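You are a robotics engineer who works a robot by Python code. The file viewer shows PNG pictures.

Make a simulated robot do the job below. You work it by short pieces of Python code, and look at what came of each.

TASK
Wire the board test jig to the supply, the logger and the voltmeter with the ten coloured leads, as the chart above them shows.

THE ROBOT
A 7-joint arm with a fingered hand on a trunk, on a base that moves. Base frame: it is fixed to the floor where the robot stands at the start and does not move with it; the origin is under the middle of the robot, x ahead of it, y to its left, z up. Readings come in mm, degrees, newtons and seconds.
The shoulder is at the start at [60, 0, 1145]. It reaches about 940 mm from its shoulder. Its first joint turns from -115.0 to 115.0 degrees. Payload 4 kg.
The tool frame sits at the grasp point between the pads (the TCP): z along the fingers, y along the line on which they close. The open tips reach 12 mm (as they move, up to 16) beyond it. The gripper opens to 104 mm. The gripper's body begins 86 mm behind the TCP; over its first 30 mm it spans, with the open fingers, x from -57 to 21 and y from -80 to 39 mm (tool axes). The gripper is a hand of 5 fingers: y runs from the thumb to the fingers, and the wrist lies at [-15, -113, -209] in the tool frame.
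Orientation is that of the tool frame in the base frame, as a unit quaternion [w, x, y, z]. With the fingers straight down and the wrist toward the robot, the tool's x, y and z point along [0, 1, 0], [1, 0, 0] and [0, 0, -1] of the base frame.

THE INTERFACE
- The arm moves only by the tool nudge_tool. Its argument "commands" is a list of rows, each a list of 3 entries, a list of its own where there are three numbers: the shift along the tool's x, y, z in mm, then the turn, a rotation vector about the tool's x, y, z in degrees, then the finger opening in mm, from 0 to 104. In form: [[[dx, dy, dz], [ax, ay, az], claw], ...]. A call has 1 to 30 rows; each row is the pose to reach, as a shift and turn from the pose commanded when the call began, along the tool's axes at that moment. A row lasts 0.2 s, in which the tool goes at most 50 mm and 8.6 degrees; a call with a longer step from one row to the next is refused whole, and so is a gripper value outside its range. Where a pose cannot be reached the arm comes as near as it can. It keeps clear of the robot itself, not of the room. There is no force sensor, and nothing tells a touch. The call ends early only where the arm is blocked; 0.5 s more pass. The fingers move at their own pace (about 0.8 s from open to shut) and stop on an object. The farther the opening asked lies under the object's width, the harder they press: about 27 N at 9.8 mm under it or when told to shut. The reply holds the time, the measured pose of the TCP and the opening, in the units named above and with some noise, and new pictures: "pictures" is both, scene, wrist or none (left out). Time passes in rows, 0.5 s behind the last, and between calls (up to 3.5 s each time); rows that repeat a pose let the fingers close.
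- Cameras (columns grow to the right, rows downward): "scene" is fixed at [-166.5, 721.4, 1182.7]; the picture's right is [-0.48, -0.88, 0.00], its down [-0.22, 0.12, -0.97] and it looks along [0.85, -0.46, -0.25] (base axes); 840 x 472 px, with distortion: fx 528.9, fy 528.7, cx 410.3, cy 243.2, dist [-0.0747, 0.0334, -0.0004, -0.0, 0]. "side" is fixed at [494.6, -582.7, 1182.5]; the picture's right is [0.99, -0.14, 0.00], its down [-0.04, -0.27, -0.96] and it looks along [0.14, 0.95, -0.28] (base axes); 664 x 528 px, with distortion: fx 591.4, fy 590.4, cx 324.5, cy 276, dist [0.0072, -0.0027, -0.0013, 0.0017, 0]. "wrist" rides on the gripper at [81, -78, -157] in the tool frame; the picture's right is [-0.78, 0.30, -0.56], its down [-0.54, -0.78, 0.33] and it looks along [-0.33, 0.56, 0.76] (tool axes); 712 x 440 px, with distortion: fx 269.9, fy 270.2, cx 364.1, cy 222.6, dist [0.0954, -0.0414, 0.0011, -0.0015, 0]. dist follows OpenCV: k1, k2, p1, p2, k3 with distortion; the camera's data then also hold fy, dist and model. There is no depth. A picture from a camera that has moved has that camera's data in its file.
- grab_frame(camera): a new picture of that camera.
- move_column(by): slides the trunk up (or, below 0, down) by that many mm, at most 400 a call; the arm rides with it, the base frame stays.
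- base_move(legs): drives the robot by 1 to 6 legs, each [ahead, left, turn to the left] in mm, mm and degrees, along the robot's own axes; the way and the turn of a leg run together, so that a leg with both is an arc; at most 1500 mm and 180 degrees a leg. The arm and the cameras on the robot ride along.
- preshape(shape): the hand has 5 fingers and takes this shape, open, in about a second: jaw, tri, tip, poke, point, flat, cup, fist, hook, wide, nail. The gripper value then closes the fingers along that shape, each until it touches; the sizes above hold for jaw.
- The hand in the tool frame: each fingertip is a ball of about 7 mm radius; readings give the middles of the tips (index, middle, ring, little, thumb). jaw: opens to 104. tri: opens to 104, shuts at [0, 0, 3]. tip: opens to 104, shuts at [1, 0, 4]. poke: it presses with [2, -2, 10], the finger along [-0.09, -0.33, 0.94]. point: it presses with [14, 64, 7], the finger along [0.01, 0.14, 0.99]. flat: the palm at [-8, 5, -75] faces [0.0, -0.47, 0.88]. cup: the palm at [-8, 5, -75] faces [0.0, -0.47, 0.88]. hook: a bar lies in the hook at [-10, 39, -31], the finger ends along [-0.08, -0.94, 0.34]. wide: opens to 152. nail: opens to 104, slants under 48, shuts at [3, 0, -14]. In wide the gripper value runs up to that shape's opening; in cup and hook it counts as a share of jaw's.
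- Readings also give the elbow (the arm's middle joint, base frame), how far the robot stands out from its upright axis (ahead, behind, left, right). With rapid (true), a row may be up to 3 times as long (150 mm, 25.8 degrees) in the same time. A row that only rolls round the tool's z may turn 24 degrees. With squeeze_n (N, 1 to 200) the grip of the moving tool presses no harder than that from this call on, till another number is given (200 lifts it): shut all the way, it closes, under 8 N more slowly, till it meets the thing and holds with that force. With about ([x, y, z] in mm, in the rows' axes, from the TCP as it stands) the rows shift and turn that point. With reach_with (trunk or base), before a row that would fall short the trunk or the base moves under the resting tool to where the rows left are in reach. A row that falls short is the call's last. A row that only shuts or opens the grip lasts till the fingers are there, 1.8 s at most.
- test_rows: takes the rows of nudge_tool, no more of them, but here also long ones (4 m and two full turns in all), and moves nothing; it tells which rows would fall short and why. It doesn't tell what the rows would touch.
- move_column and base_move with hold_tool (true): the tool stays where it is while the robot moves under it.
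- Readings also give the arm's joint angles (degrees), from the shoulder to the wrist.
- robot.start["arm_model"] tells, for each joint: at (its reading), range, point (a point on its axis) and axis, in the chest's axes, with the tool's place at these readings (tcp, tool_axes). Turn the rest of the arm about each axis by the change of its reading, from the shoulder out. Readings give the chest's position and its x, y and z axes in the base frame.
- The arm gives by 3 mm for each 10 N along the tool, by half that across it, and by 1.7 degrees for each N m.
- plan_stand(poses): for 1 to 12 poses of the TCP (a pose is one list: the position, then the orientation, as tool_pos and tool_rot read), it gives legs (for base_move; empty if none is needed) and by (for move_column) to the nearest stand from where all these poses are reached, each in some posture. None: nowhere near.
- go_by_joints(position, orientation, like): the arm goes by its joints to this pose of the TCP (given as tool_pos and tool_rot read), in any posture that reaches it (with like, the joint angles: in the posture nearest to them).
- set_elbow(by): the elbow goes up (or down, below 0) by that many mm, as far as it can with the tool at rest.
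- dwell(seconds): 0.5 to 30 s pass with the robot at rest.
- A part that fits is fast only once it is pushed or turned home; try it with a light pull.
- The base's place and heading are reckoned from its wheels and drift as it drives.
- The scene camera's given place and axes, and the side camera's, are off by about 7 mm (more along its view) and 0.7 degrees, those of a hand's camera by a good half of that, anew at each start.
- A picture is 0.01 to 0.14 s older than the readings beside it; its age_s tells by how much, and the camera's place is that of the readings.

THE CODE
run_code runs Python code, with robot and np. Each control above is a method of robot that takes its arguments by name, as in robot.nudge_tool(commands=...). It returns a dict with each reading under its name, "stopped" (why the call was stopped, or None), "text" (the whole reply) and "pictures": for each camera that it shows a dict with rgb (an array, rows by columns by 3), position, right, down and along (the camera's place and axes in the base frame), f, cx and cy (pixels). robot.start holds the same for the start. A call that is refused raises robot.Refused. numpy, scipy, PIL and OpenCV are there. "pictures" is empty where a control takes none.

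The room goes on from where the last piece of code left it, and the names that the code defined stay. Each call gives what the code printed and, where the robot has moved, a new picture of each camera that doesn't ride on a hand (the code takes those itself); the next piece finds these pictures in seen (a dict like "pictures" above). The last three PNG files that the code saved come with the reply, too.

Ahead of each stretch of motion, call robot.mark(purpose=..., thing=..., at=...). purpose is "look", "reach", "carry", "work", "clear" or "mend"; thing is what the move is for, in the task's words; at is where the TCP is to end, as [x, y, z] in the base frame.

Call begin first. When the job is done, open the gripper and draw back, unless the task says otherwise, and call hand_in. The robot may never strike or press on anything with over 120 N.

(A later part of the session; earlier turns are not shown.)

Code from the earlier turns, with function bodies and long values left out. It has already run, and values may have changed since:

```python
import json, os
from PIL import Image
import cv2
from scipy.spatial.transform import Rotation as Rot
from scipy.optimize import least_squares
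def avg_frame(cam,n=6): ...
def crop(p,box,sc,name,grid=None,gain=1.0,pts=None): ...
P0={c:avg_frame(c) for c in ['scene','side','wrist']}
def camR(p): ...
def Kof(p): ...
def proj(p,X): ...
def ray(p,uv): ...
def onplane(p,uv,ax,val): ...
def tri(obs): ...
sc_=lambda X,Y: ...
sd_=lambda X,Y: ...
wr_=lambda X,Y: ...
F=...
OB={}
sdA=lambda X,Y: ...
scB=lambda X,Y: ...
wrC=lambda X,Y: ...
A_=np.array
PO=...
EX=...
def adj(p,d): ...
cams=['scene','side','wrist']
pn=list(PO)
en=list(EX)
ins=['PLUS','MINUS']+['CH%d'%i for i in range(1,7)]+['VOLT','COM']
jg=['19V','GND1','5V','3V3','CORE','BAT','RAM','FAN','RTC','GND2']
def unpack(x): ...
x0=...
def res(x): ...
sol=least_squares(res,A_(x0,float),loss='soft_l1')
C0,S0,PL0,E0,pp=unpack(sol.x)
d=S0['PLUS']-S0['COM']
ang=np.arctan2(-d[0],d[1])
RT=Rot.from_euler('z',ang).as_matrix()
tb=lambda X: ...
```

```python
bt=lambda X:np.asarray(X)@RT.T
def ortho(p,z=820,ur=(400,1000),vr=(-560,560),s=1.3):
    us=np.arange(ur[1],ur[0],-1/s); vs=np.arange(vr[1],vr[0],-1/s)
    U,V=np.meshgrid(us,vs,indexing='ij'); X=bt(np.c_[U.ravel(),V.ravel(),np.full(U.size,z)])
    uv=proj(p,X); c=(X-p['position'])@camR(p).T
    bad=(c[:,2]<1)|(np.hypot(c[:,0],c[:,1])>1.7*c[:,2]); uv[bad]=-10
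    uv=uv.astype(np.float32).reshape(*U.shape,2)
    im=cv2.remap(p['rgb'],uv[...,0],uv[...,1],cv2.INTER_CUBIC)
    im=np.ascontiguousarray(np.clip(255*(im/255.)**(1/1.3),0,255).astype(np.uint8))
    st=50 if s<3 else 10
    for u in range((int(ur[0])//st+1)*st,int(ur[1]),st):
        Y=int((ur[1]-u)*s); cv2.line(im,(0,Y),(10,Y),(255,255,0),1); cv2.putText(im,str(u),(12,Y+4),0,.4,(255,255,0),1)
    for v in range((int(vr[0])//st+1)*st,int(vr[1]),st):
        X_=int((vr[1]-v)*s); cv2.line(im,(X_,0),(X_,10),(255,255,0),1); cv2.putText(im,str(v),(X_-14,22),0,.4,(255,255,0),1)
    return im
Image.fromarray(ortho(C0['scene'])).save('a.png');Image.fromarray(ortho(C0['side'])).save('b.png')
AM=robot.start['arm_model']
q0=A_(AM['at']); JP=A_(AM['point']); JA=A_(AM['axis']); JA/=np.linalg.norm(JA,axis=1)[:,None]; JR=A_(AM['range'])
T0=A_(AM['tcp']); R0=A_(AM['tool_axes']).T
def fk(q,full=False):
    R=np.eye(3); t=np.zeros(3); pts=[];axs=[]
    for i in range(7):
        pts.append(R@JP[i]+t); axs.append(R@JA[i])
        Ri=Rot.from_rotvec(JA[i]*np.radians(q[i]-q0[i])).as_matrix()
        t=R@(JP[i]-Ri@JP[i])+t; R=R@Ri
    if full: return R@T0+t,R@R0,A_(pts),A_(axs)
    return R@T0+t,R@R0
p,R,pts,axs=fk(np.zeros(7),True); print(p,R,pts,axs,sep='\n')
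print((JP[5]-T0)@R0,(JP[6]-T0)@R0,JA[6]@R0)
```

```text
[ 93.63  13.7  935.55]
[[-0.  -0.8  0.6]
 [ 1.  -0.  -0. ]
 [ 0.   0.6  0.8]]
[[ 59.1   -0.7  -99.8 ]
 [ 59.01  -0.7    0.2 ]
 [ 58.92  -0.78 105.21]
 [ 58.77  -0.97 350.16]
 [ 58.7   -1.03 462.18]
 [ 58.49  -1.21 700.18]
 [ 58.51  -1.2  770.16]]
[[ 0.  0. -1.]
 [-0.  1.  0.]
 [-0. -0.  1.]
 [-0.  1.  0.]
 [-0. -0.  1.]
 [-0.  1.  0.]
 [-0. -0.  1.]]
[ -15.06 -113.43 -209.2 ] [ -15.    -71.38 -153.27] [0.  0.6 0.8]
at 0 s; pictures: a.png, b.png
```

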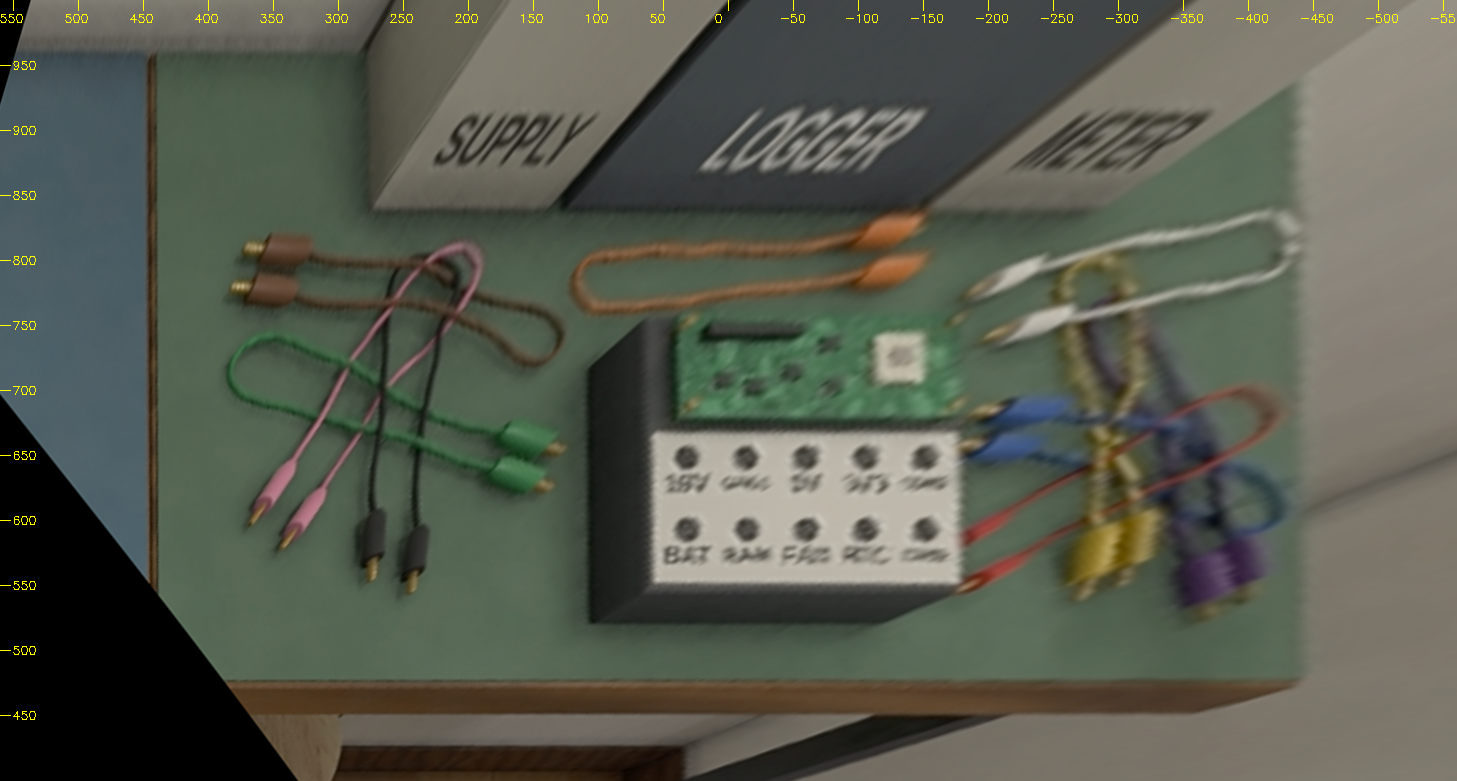

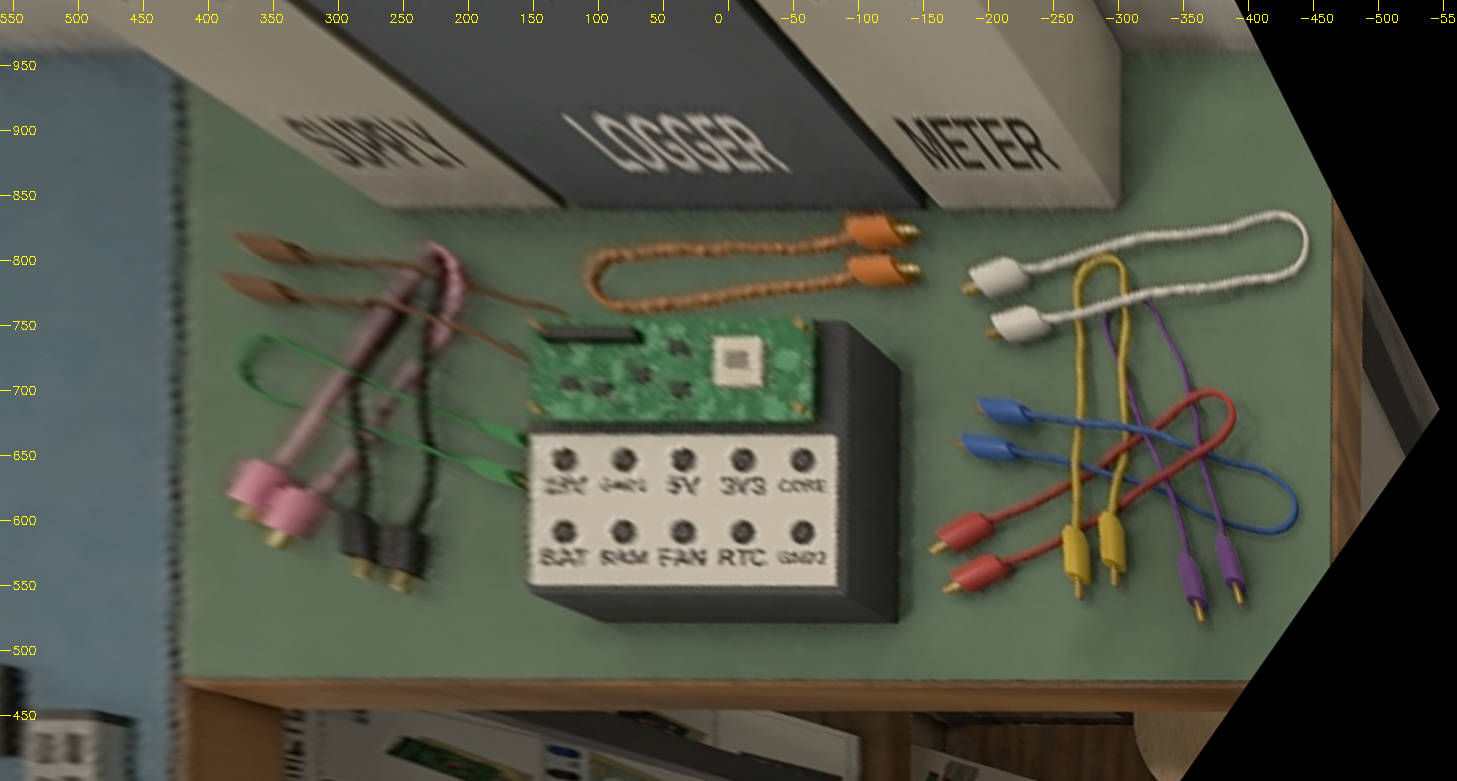

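```python
robot.mark(purpose='reach',thing='orange lead',at=[480,16,1068])
r=robot.preshape(shape='tip'); print(r['text'])
P1={c:avg_frame(c,4) for c in cams}
crop(P1['scene'],(540,0,760,200),4.5,'a.png',10,1.6)
crop(P1['side'],(50,0,330,260),3.5,'b.png',10,1.6)
crop(P1['wrist'],(250,100,712,440),2.5,'c.png',20,1.6)
```

```text
clock: 0.9
tool_pos: [479.3, 15.9, 1067.4]
tool_rot: [0.001, 0.707, 0.708, -0.001]
grip_width: 103.1
shape: tip
fingertips: [[0.9, 58.0, 3.5], [-8.8, -4.9, -42.8], [-25.3, -8.6, -50.1], [-36.3, -9.7, -55.3], [-0.4, -58.6, 1.9]]
joint angles: [-6.2, 5.1, -6.5, 123.2, 2.4, 14.8, -2.2]
elbow: [89.8, 0.1, 1494.5]
trunk travel left (down, up): [-725.0, 265.0]
robot x, y, heading: [3.4, 0.8, 0.0]
stands out: [547.0, 276.0, 276.0, 276.0]
chest position: [0.3, 1.2, 1145.6]
chest axes: [[1.0, 0.0, -0.0008], [0.0, 1.0, -0.0007], [0.0008, 0.0007, 1.0]]
at 1 s; pictures: scene, side, a.png, b.png, c.png
```

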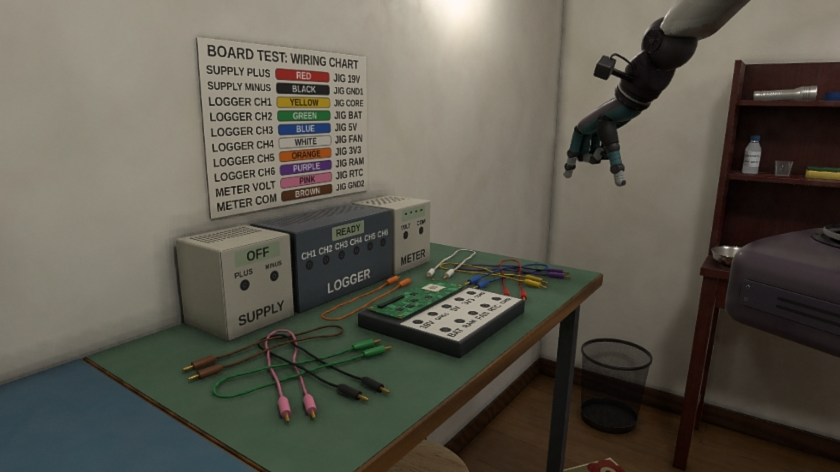

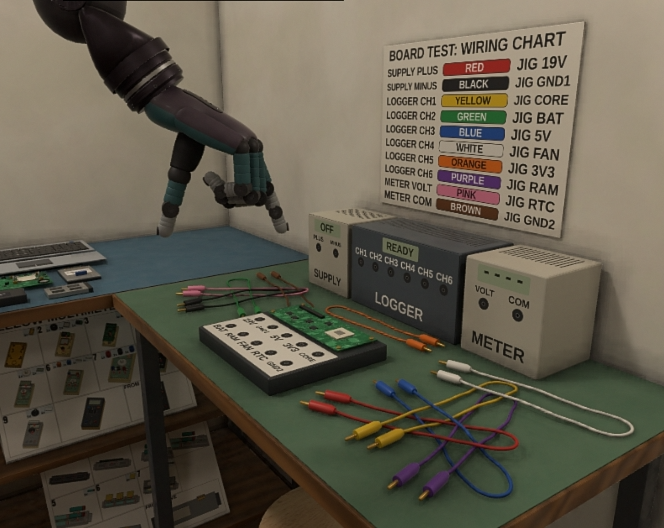

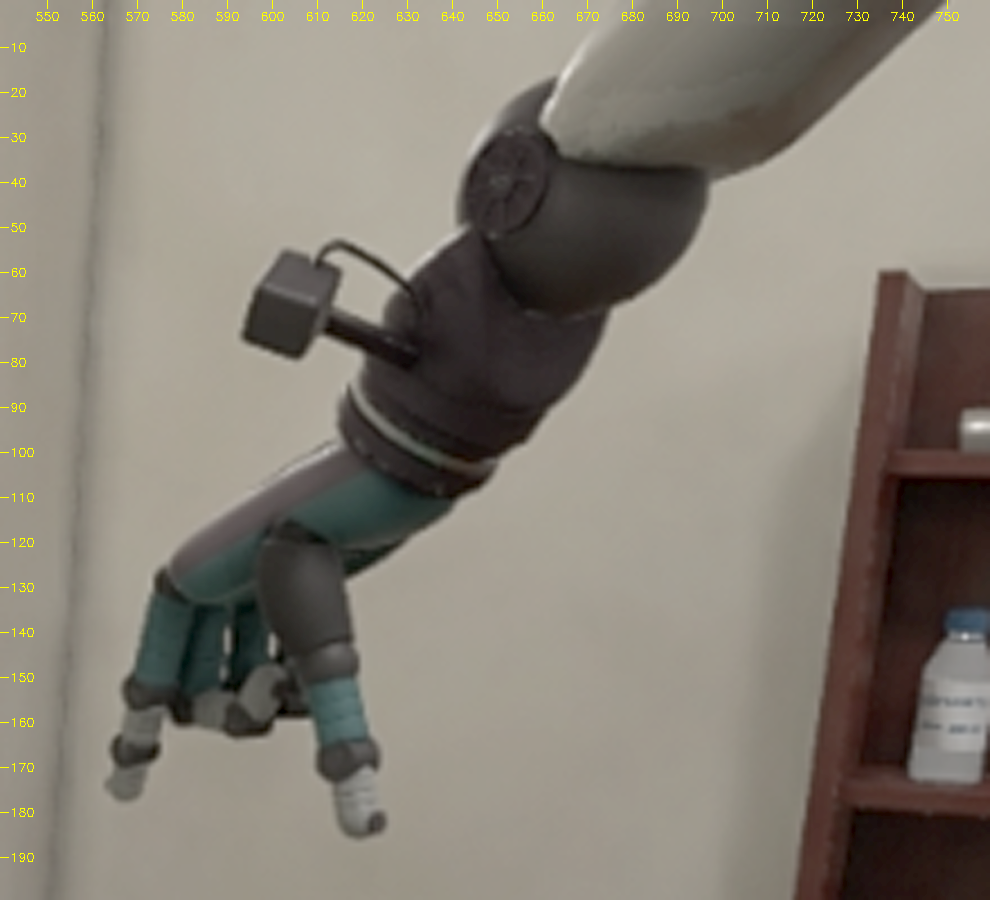

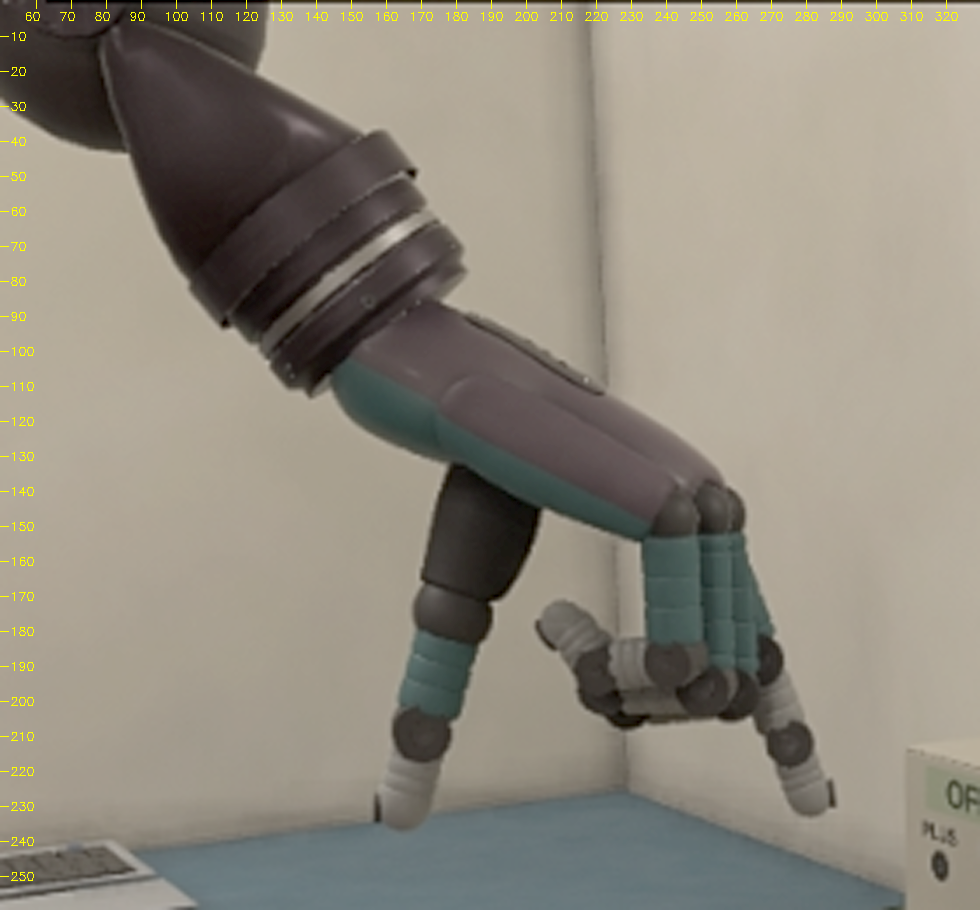

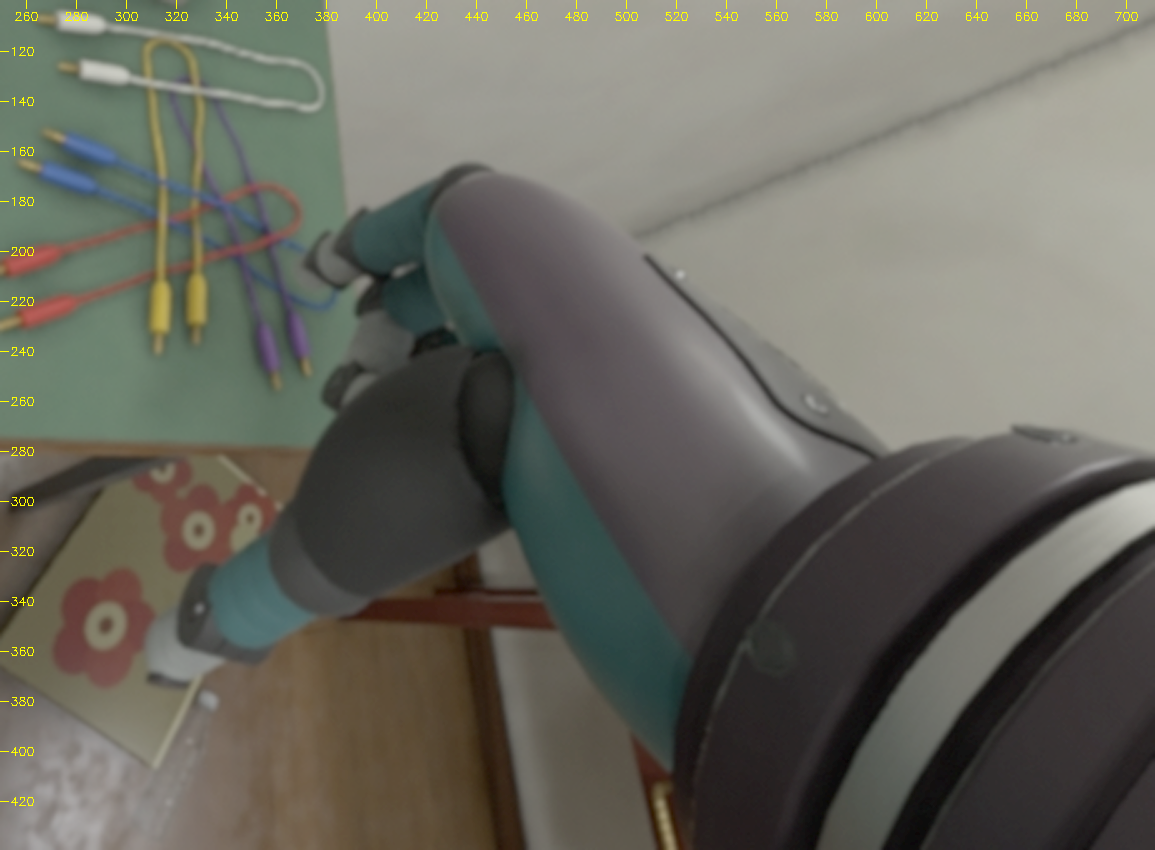

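```python
def qR(q): return Rot.from_quat([q[1],q[2],q[3],q[0]]).as_matrix()
def Rq(R): q=Rot.from_matrix(R).as_quat(); return [q[3],q[0],q[1],q[2]]
DC={c:sol.x[6*i:6*i+6] for i,c in enumerate(cams)}
tp=A_(r['tool_pos']); tR=qR(r['tool_rot'])
def intool(p,tp,tR):
    q=dict(p); q['position']=(p['position']-tp)@tR
    for k in ['right','down','along']: q[k]=p[k]@tR
    return q
sT=intool(adj(P1['side'],DC['side']),tp,tR); cT=intool(adj(P1['scene'],DC['scene']),tp,tR); wT=intool(P1['wrist'],tp,tR)
print({k:wT[k] for k in ['position','right','down','along']})
f=lambda X,Y:A_((50+X/3.5-.5,Y/3.5-.5)); g=lambda X,Y:A_((540+X/4.5-.5,Y/4.5-.5)); h=lambda X,Y:A_((250+X/2.5-.5,100+Y/2.5-.5))
ft=A_(r['fingertips'])
print('side',proj(sT,ft),f(810,795),f(563,625),f(404,805)); print('scene',proj(cT,ft),g(125,782),g(360,815)); print('wrist',proj(wT,ft),h(175,655))
for n,a,b in [('idxtip',(810,795),(125,782)),('idxDIP',(790,743),(135,750)),('idxPIP',(762,660),(148,690)),('thtip',(404,805),(360,815)),('thIP',(421,733),(348,760)),('thMCP',(452,610),(331,660)),('thbase',(497,480),(293,545)),('midPIP',(735,697),(188,705)),('midDIP',(625,708),(248,716)),('flange',(370,310),(420,440))]:
    print(n,*tri([(sT,f(*a)),(cT,g(*b))]))
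for n,a,x in [('litPIP',(667,663),-45),('ringPIP',(703,690),-29),('litDIP',(595,672),-40),('ringDIP',(600,697),-27),('litMCP',(675,513),-49),('ringMCP',(712,505),-31),('midMCP',(727,510),-11)]:
    print(n,onplane(sT,f(*a),0,x))
print('cam',onplane(cT,[g(290,305),g(243,338),g(340,268),g(290,250),g(298,358)],0,85))
```

```text
{'position': array([  79.87,  -76.99, -155.93]), 'right': array([-0.78,  0.3 , -0.56]), 'down': array([-0.53, -0.78,  0.33]), 'along': array([-0.33,  0.55,  0.76])}
side [[278.7  224.92]
 [213.9  182.61]
 [209.05 177.2 ]
 [207.12 172.99]
 [162.22 227.77]] [280.93 226.64] [210.36 178.07] [164.93 229.5 ]
scene [[570.4  172.46]
 [603.34 149.19]
 [612.14 144.81]
 [617.36 141.66]
 [622.75 179.53]] [567.28 173.28] [619.5  180.61]
wrist [[379.53 210.32]
 [411.71 272.64]
 [440.66 290.17]
 [461.43 299.94]
 [328.91 364.81]] [319.5 361.5]
idxtip [ 5.39 60.8   5.67] [array([ 0.2, -0.6]), array([0.1, 0.3])]
idxDIP [ 7.31 55.16 -8.82] [array([-0.1,  0.3]), array([-0.1, -0.2])]
idxPIP [  9.93  47.9  -33.22] [array([-0.1,  0.3]), array([-0. , -0.2])]
thtip [  4.11 -56.38   4.16] [array([ 0.2, -0.5]), array([0.1, 0.3])]
thIP [  6.74 -50.49 -15.68] [array([ 0. , -0.1]), array([0., 0.])]
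thMCP [  7.47 -39.24 -50.54] [array([ 0. , -0.2]), array([0. , 0.1])]
thbase [ 15.61 -24.6  -88.35] [array([ 0.1, -2.9]), array([0. , 1.7])]
midPIP [ -4.33  39.38 -26.21] [array([ 0.3, -1.1]), array([0.1, 0.6])]
midDIP [ -4.64   8.21 -24.37] [array([ 0.4, -1.5]), array([0.2, 0.8])]
flange [ -12.82  -52.63 -129.72] [array([0.2, 1.3]), array([ 0.1, -0.7])]
litPIP [[-45.    19.76 -40.95]]
ringPIP [[-29.    29.37 -31.09]]
litDIP [[-40.     0.74 -38.39]]
ringDIP [[-27.     1.4  -29.69]]
litMCP [[-49.    23.53 -80.03]]
ringMCP [[-31.    33.72 -80.73]]
midMCP [[-11.    38.5  -78.02]]
cam [[  85.    -76.98 -168.59]
 [  85.    -58.04 -159.07]
 [  85.    -96.16 -178.84]
 [  85.    -75.17 -185.71]
 [  85.    -82.07 -151.91]]
at 1 s; pictures: none, as the robot has not moved
```

```python
import time
print(os.cpu_count())
t=time.time()
ps=[robot.grab_frame(camera='wrist') for i in range(8)]
print(time.time()-t, list(ps[0].keys()))
np.set_printoptions(precision=4)
for q in ps: p=q['pictures']['wrist']; print(p['position'],p['right'],p['along'])
print(np.std([q['pictures']['wrist']['rgb'].astype(float) for q in ps],0).mean())
np.set_printoptions(precision=2)
print(open('now.json').read()[:1500]); print(os.listdir('pics')[:10])
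# stool and table edge
print('edge',tb(onplane(C0['side'],[(115,296),(340,527),(663,431)],2,816)))
print('stool',tb(onplane(C0['side'],[(262,527),(275,503),(300,487)],2,450)),tb(onplane(C0['scene'],[(468,471),(455,450),(428,439)],2,450)))
print('stool leg',tb(onplane(C0['wrist'],[(86,308),(203,284),(256,303)],2,0)))
print('base rim',onplane(C0['wrist'],[(108,400),(185,420),(20,432)],2,300))
crop(P0['wrist'],(0,250,400,440),3.5,'a.png',20,2.0)
```

```text
2
3.983085870742798 ['stopped', 'text', 'taken', 'pictures']
[ 402.2   96.1 1223.1] [ 0.2977 -0.7745  0.5581] [ 0.5542 -0.3358 -0.7616]
[ 402.2   96.1 1223.1] [ 0.2977 -0.7745  0.5581] [ 0.5542 -0.3358 -0.7616]
[ 402.2   96.1 1223.1] [ 0.2977 -0.7745  0.5581] [ 0.5542 -0.3358 -0.7616]
[ 402.2   96.1 1223.1] [ 0.2977 -0.7745  0.5581] [ 0.5542 -0.3358 -0.7616]
[ 402.2   96.1 1223.1] [ 0.2977 -0.7745  0.5581] [ 0.5542 -0.3358 -0.7616]
[ 402.2   96.1 1223.1] [ 0.2977 -0.7745  0.5581] [ 0.5542 -0.3358 -0.7616]
[ 402.2   96.1 1223.1] [ 0.2977 -0.7745  0.5581] [ 0.5542 -0.3358 -0.7616]
[ 402.2   96.1 1223.1] [ 0.2977 -0.7745  0.5581] [ 0.5542 -0.3358 -0.7616]
2.364436546086492
{"scene": "pics/034_scene", "side": "pics/034_side"}
['001_scene.png', '012_side.png', '014_side.png', '022_scene.json', '016_wrist.json', '032_wrist.json', '011_side.png', '033_wrist.json', '010_side.png', '040_wrist.png']
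edge [[ 479.22  415.19  816.  ]
 [ 453.53 -378.35  816.  ]
 [ 854.99 -462.21  816.  ]]
stool [[600.12  59.47 450.  ]
 [652.7  103.54 450.  ]
 [717.97 117.32 450.  ]] [[ 609.44 -102.22  450.  ]
 [ 667.86 -146.51  450.  ]
 [ 738.18 -144.74  450.  ]]
stool leg [[ 523.31   96.46    0.  ]
 [ 597.32 -196.79    0.  ]
 [ 521.72 -391.05    0.  ]]
base rim [[278.33 108.   300.  ]
 [282.85 -59.94 300.  ]
 [180.92 212.78 300.  ]]
at 1 s; pictures: a.png
```

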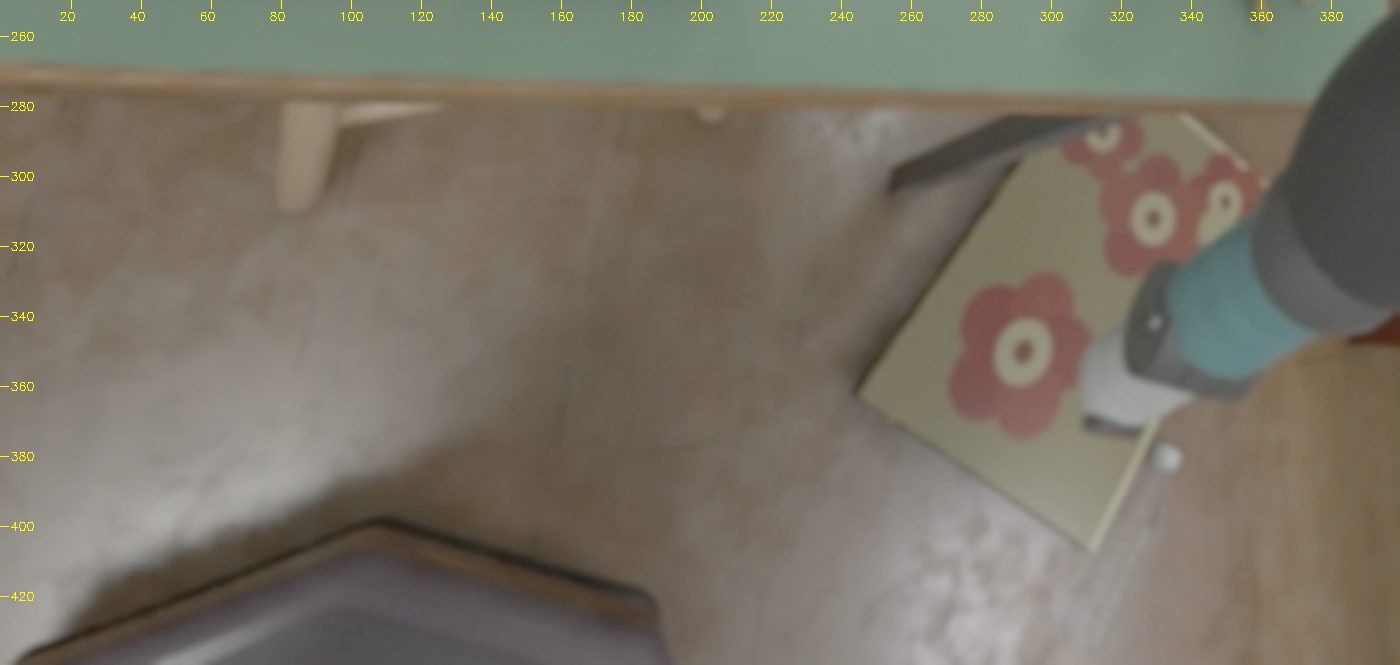

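```python
rad=np.radians; deg=np.degrees
def Rz(a): c,s=np.cos(rad(a)),np.sin(rad(a)); return A_([[c,-s,0],[s,c,0],[0,0,1]])
def Ry(a): c,s=np.cos(rad(a)),np.sin(rad(a)); return A_([[c,0,s],[0,1,0],[-s,0,c]])
def Rax(ax,a): return Rot.from_rotvec(A_(ax,float)/np.linalg.norm(ax)*rad(a)).as_matrix()
unit=lambda v:A_(v,float)/np.linalg.norm(v)
_,RZ0=fk(np.zeros(7)); WT=A_([-15.,-113.4,-209.2])
def ik_sw(p,R,sw):
    # p,R in chest frame; sw swivel from elbow-up (deg). returns list of solutions and elbow
    S=A_([59,-.7,0.]); W=p+R@WT; d=W-S; L=np.linalg.norm(d)
    if L>=699.5: return [],None
    n=d/L; up=unit(A_([0,0,1.])-n[2]*n); e=Rax(n,sw)@up
    E=S+d/2+e*np.sqrt(350**2-L*L/4); a=unit(E-S); b=unit(W-E)
    q4=deg(np.arccos(np.clip(a@b,-1,1))); out=[]
    for s2 in (1,-1):
        q2=s2*deg(np.arccos(a[2])); q1=-deg(np.arctan2(s2*a[1],s2*a[0]))
        R2=Rz(-q1)@Ry(q2); bl=R2.T@b; q3=deg(np.arctan2(bl[1],bl[0]))
        R4=R2@Rz(q3)@Ry(q4); M=R4.T@R@RZ0.T
        for s6 in (1,-1):
            q6=s6*deg(np.arccos(np.clip(M[2,2],-1,1))); q5=deg(np.arctan2(s6*M[1,2],s6*M[0,2])); q7=deg(np.arctan2(s6*M[2,1],-s6*M[2,0]))
            out.append(A_([q1,q2,q3,q4,q5,q6,q7]))
    return out,E
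def margin(q): return np.min(np.minimum(q-JR[:,0],JR[:,1]-q)[[0,1,2,3,4,5,6]])
def best_ik(p,R,stand,sws=range(-50,51,10),s6=None):
    ub,vb,hd,zc=stand; Rb=Rz(hd); pc=(p-A_([ub,vb,zc]))@Rb; Rc=Rb.T@R; best=(-999,None,None)
    for sw in sws:
        qs,E=ik_sw(pc,Rc,sw)
        for q in qs:
            if q[1]<0 and abs(q[0])>60: continue
            if s6 and q[5]*s6<0: continue
            m=min(margin(q),40)-abs(sw)*.05
            if m>best[0]: best=(m,q,sw)
    return best
DN=A_([0,0,-1.])
def pin_tool(typ,a):
    return A_([np.cos(rad(a))*(1 if typ=='A' else -1),0,np.sin(rad(a))])
def R_from(typ,a,pin,ydir):
    pt=pin_tool(typ,a); yt=A_([0,1.,0]); pin=unit(pin); y=unit(ydir-(ydir@pin)*pin)
    return np.c_[pin,y,np.cross(pin,y)]@np.c_[pt,yt,np.cross(pt,yt)].T
hv=lambda h:A_([np.cos(rad(h)),np.sin(rad(h)),0])
def R_flat(typ,a,h,roll=0):
    R=R_from(typ,a,hv(h),hv(h-90 if typ=='A' else h+90)); return Rax(hv(h),roll)@R
def R_jig(typ,a,f): return R_from(typ,a,DN,hv(f+90 if typ=='A' else f-90))
ST={k:tb(v) for k,v in S0.items()}; PT={k:(tb(v[0]),tb(v[1])) for k,v in PL0.items()}
head=lambda k:deg(np.arctan2(*(PT[k][0]-PT[k][1])[[1,0]]))
for stand in [(130,0,0,1145),(130,0,0,1250)]:
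  print(stand)
  for k in ['white2','blue1','red2','yellow1','purple2','orange2','brown1','pink1','black1','green1']:
    p=PT[k][1]*.75+PT[k][0]*.25
    for typ,a in [('A',32),('B',42)]:
        print(' ',k,typ,*[np.round(x) if x is not None else x for x in best_ik(p,R_flat(typ,a,head(k)),stand)])
  for k in ['PLUS','CH3','COM']:
    for typ,a in [('A',32),('B',42)]:
        print(' ',k,typ,*[np.round(x) if x is not None else x for x in best_ik(ST[k]-[24,0,0],R_flat(typ,a,0),stand)])
  for k in ['19V','FAN','GND2']:
    for typ,a,f in [('A',32,0),('A',32,40),('B',42,0),('B',42,-30)]:
        print(' ',k,typ,f,*[np.round(x) if x is not None else x for x in best_ik(ST[k]+[0,0,24],R_jig(typ,a,f),stand)])
```

```text
(130, 0, 0, 1145)
  white2 A 40.0 [ 39.  77.   0.  54.  57.  61. -74.] 0
  white2 B -999 None None
  blue1 A 40.0 [ 43.  64.   0.  88.  84.  43. -94.] 0
  blue1 B -999 None None
  red2 A 40.0 [  48.   65.   -0.   86.   51.   63. -102.] 0
  red2 B 16.0 [ 27.  76.  -0.  57. -10.  99. 115.] 0
  yellow1 A 13.0 [  41.   84.   10.   40.    5.  101. -114.] 10
  yellow1 B 40.0 [ 17.  70.   0.  72. -48.  75.  89.] 0
  purple2 A -999 None None
  purple2 B 40.0 [ 27.  70.   0.  72. -64.  64.  80.] 0
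  orange2 A -999 None None
  orange2 B 40.0 [  -1.   64.   -0.   89. -122.   35.   95.] 0
  brown1 A 40.0 [-25.  69.   0.  74. -11. -11.  55.] 0
  brown1 B -999 None None
  pink1 A 40.0 [-21.  67.   0.  79.  76.  46. -87.] 0
  pink1 B -999 None None
  black1 A 40.0 [-17.  70.   0.  70.  49.  68. -93.] 0
  black1 B 1.0 [-36.  89.  -0.  29. -11. 114. 112.] 0
  green1 A 2.0 [ -22.   91.   -0.   23.    4.  113. -129.] 0
  green1 B 40.0 [-39.  68.   0.  78. -61.  65.  86.] 0
  PLUS A 40.0 [-29.  70.  11.  55. 117. -71. -15.] 10
  PLUS B 40.0 [-14.  57.  -0.  83. -74. -29.  -6.] 0
  CH3 A 40.0 [-14.  57.  -0.  82. 109. -46. -11.] 0
  CH3 B 40.0 [ 12.  57.   0.  84. -95. -44.  -5.] 0
  COM A 40.0 [ 16.  58.   0.  81.  93. -28. -18.] 0
  COM B 40.0 [  36.   71.    0.   52. -120.  -67.    8.] 0
  19V A 0 24.0 [  8.  56.  -0. 128. 132.  68. 107.] 0
  19V A 40 40.0 [ 18.  59.   0. 106.  74.  68. 127.] 0
  19V B 0 34.0 [ -36.   56.   -0.  118.  -95.   57. -125.] 0
  19V B -30 40.0 [-37.  60.  -0.  99. 122. -67.  40.] 0
  FAN A 0 21.0 [ 31.  57.  -0. 131. 111.  68. 102.] 0
  FAN A 40 40.0 [ 33.  58.   0. 108.  61.  71. 124.] 0
  FAN B 0 19.0 [ -26.   56.   -0.  133. -114.   61. -109.] 0
  FAN B -30 36.0 [ -30.   56.   -0.  116.  -70.   60. -127.] 0
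  GND2 A 0 29.0 [ 45.  56.   0. 123.  93.  65. 111.] 0
  GND2 A 40 37.0 [ 51.  62.  11.  98.  42.  73. 134.] 10
  GND2 B 0 16.0 [  -4.   57.   -0.  136. -135.   67. -107.] 0
  GND2 B -30 30.0 [ -16.   55.   -0.  122.  -87.   58. -121.] 0
(130, 0, 0, 1250)
  white2 A 38.0 [ 39.  93.   0.  40.  58.  60. -76.] 0
  white2 B -999 None None
  blue1 A 40.0 [  43.   80.    0.   77.   90.   43. -102.] 0
  blue1 B -999 None None
  red2 A 40.0 [  48.   80.    0.   75.   53.   59. -107.] 0
  red2 B 18.0 [ 27.  92.  -0.  44. -10.  97. 115.] 0
  yellow1 A 11.0 [  37.  102.   -0.   19.   14.  104. -117.] 0
  yellow1 B 40.0 [ 17.  85.   0.  61. -49.  73.  92.] 0
  purple2 A -999 None None
  purple2 B 40.0 [ 27.  86.   0.  60. -66.  62.  84.] 0
  orange2 A -999 None None
  orange2 B 40.0 [ -1.  80.  -0.  79.  52. -38. -77.] 0
  brown1 A 40.0 [-25.  84.   0.  63.  -8. -15.  52.] 0
  brown1 B -999 None None
  pink1 A 40.0 [-21.  82.   0.  69.  80.  45. -93.] 0
  pink1 B -999 None None
  black1 A 40.0 [-17.  86.   0.  59.  50.  65. -97.] 0
  black1 B -999 None None
  green1 A -999 None None
  green1 B 40.0 [-39.  83.   0.  67. -63.  63.  90.] 0
  PLUS A 40.0 [-30.  83.  10.  47. 115. -67. -10.] 10
  PLUS B 40.0 [-14.  71.  -0.  77. -62. -31. -21.] 0
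  CH3 A 40.0 [-14.  71.  -0.  76. 102. -44.  -1.] 0
  CH3 B 40.0 [ 12.  71.   0.  78. -87. -44. -16.] 0
  COM A 40.0 [ 16.  72.   0.  74.  78. -28.  -2.] 0
  COM B 40.0 [  36.   85.   -0.   43. -118.  -65.    4.] 0
  19V A 0 36.0 [  8.  77.  -0. 116. -46. -73. -80.] 0
  19V A 40 40.0 [ 18.  76.   0.  96.  77.  67. 120.] 0
  19V B 0 40.0 [ -36.   74.    0.  108. -100.   58. -116.] 0
  19V B -30 40.0 [-37.  76.  -0.  89. 119. -64.  46.] 0
  FAN A 0 33.0 [ 31.  78.  -0. 119. 114.  71.  94.] 0
  FAN A 40 40.0 [ 33.  76.   0.  97.  63.  68. 117.] 0
  FAN B 0 32.0 [ -26.   77.   -0.  120. -118.   65. -100.] 0
  FAN B -30 40.0 [ -30.   74.    0.  106.  -74.   58. -119.] 0
  GND2 A 0 40.0 [ 45.  76.  -0. 111.  96.  65. 103.] 0
  GND2 A 40 40.0 [ 42.  77.   0.  87.  51.  74. 124.] 0
  GND2 B 0 29.0 [ -4.  79.   0. 123.  42. -73.  79.] 0
  GND2 B -30 40.0 [ -16.   75.    0.  111.  -92.   58. -112.] 0
at 1 s; pictures: none, as the robot has not moved
```

```python
robot.mark(purpose='reach',thing='orange lead',at=[540,280,1068])
r=robot.base_move(legs=[[126,24,26]]); print(r['text'])
P2={c:avg_frame(c,4) for c in cams}; r2=r
crop(P2['wrist'],(0,0,712,440),2,'a.png',20,1.4)
print(tb(r['tool_pos']),tb(r['chest position']))
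```

```text
clock: 2.7
tool_pos: [542.7, 270.6, 1067.8]
tool_rot: [0.0, 0.534, 0.845, -0.002]
grip_width: 104.0
shape: tip
fingertips: [[0.3, 57.6, 1.6], [-9.6, -3.8, -46.9], [-25.2, -7.1, -56.0], [-36.3, -7.6, -61.4], [-0.3, -60.2, 1.8]]
joint angles: [-6.2, 5.0, -6.5, 123.3, 2.3, 14.8, -2.2]
elbow: [195.5, 95.6, 1490.8]
trunk travel left (down, up): [-725.0, 265.0]
robot x, y, heading: [117.2, 51.2, 25.4]
stands out: [546.0, 276.0, 276.0, 276.0]
chest position: [115.8, 51.5, 1145.2]
chest axes: [[0.9034, 0.4287, -0.0003], [-0.4287, 0.9034, -0.0005], [0.0, 0.0006, 1.0]]
[ 606.4     5.55 1067.8 ] [ 126.66   -4.43 1145.2 ]
at 3 s; pictures: scene, side, a.png
```

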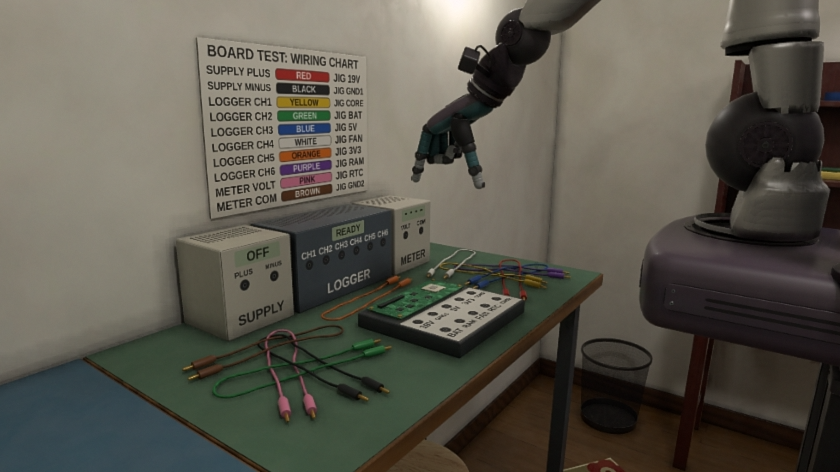

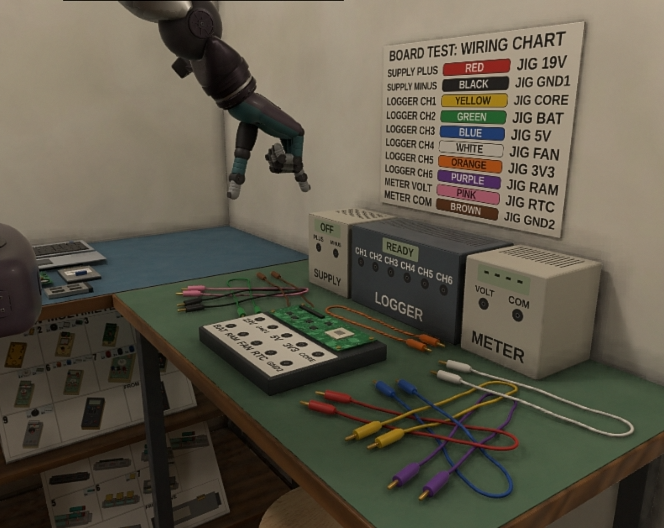

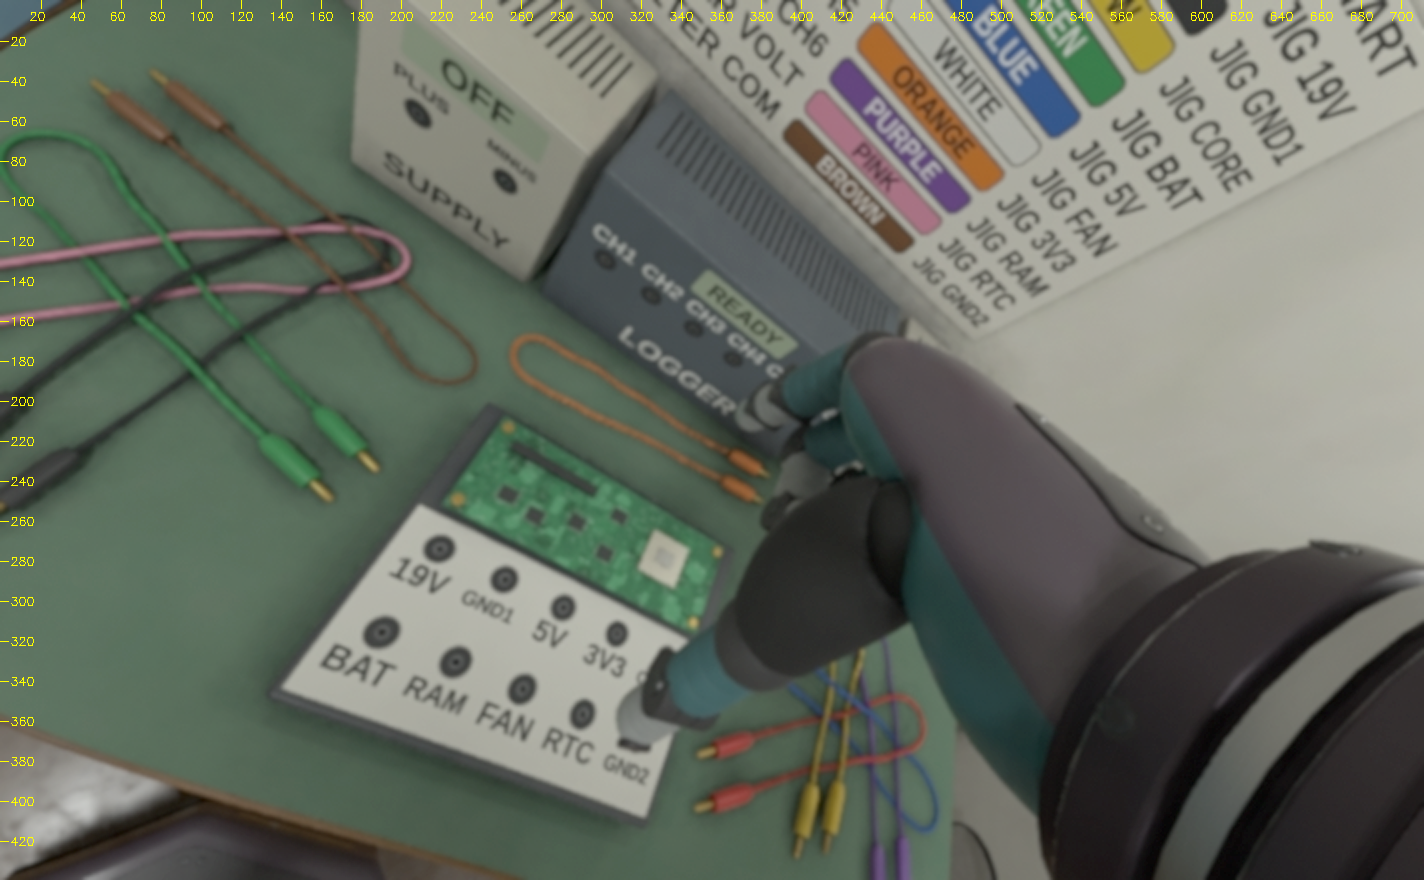

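```python
a=crop(P0['wrist'],(10,115,130,205),8,None,None,1.8); b=crop(P0['side'],(465,270,535,335),11,None,None,1.8)
Image.fromarray(np.hstack([a[:715],b[:715]])).save('a.png')
a=crop(P0['side'],(250,330,335,380),10,None,None,1.8); b=crop(P0['scene'],(230,255,300,305),10,None,None,1.8)
Image.fromarray(np.hstack([a,b])).save('b.png')
```

```text
at 3 s; pictures: a.png, b.png
```

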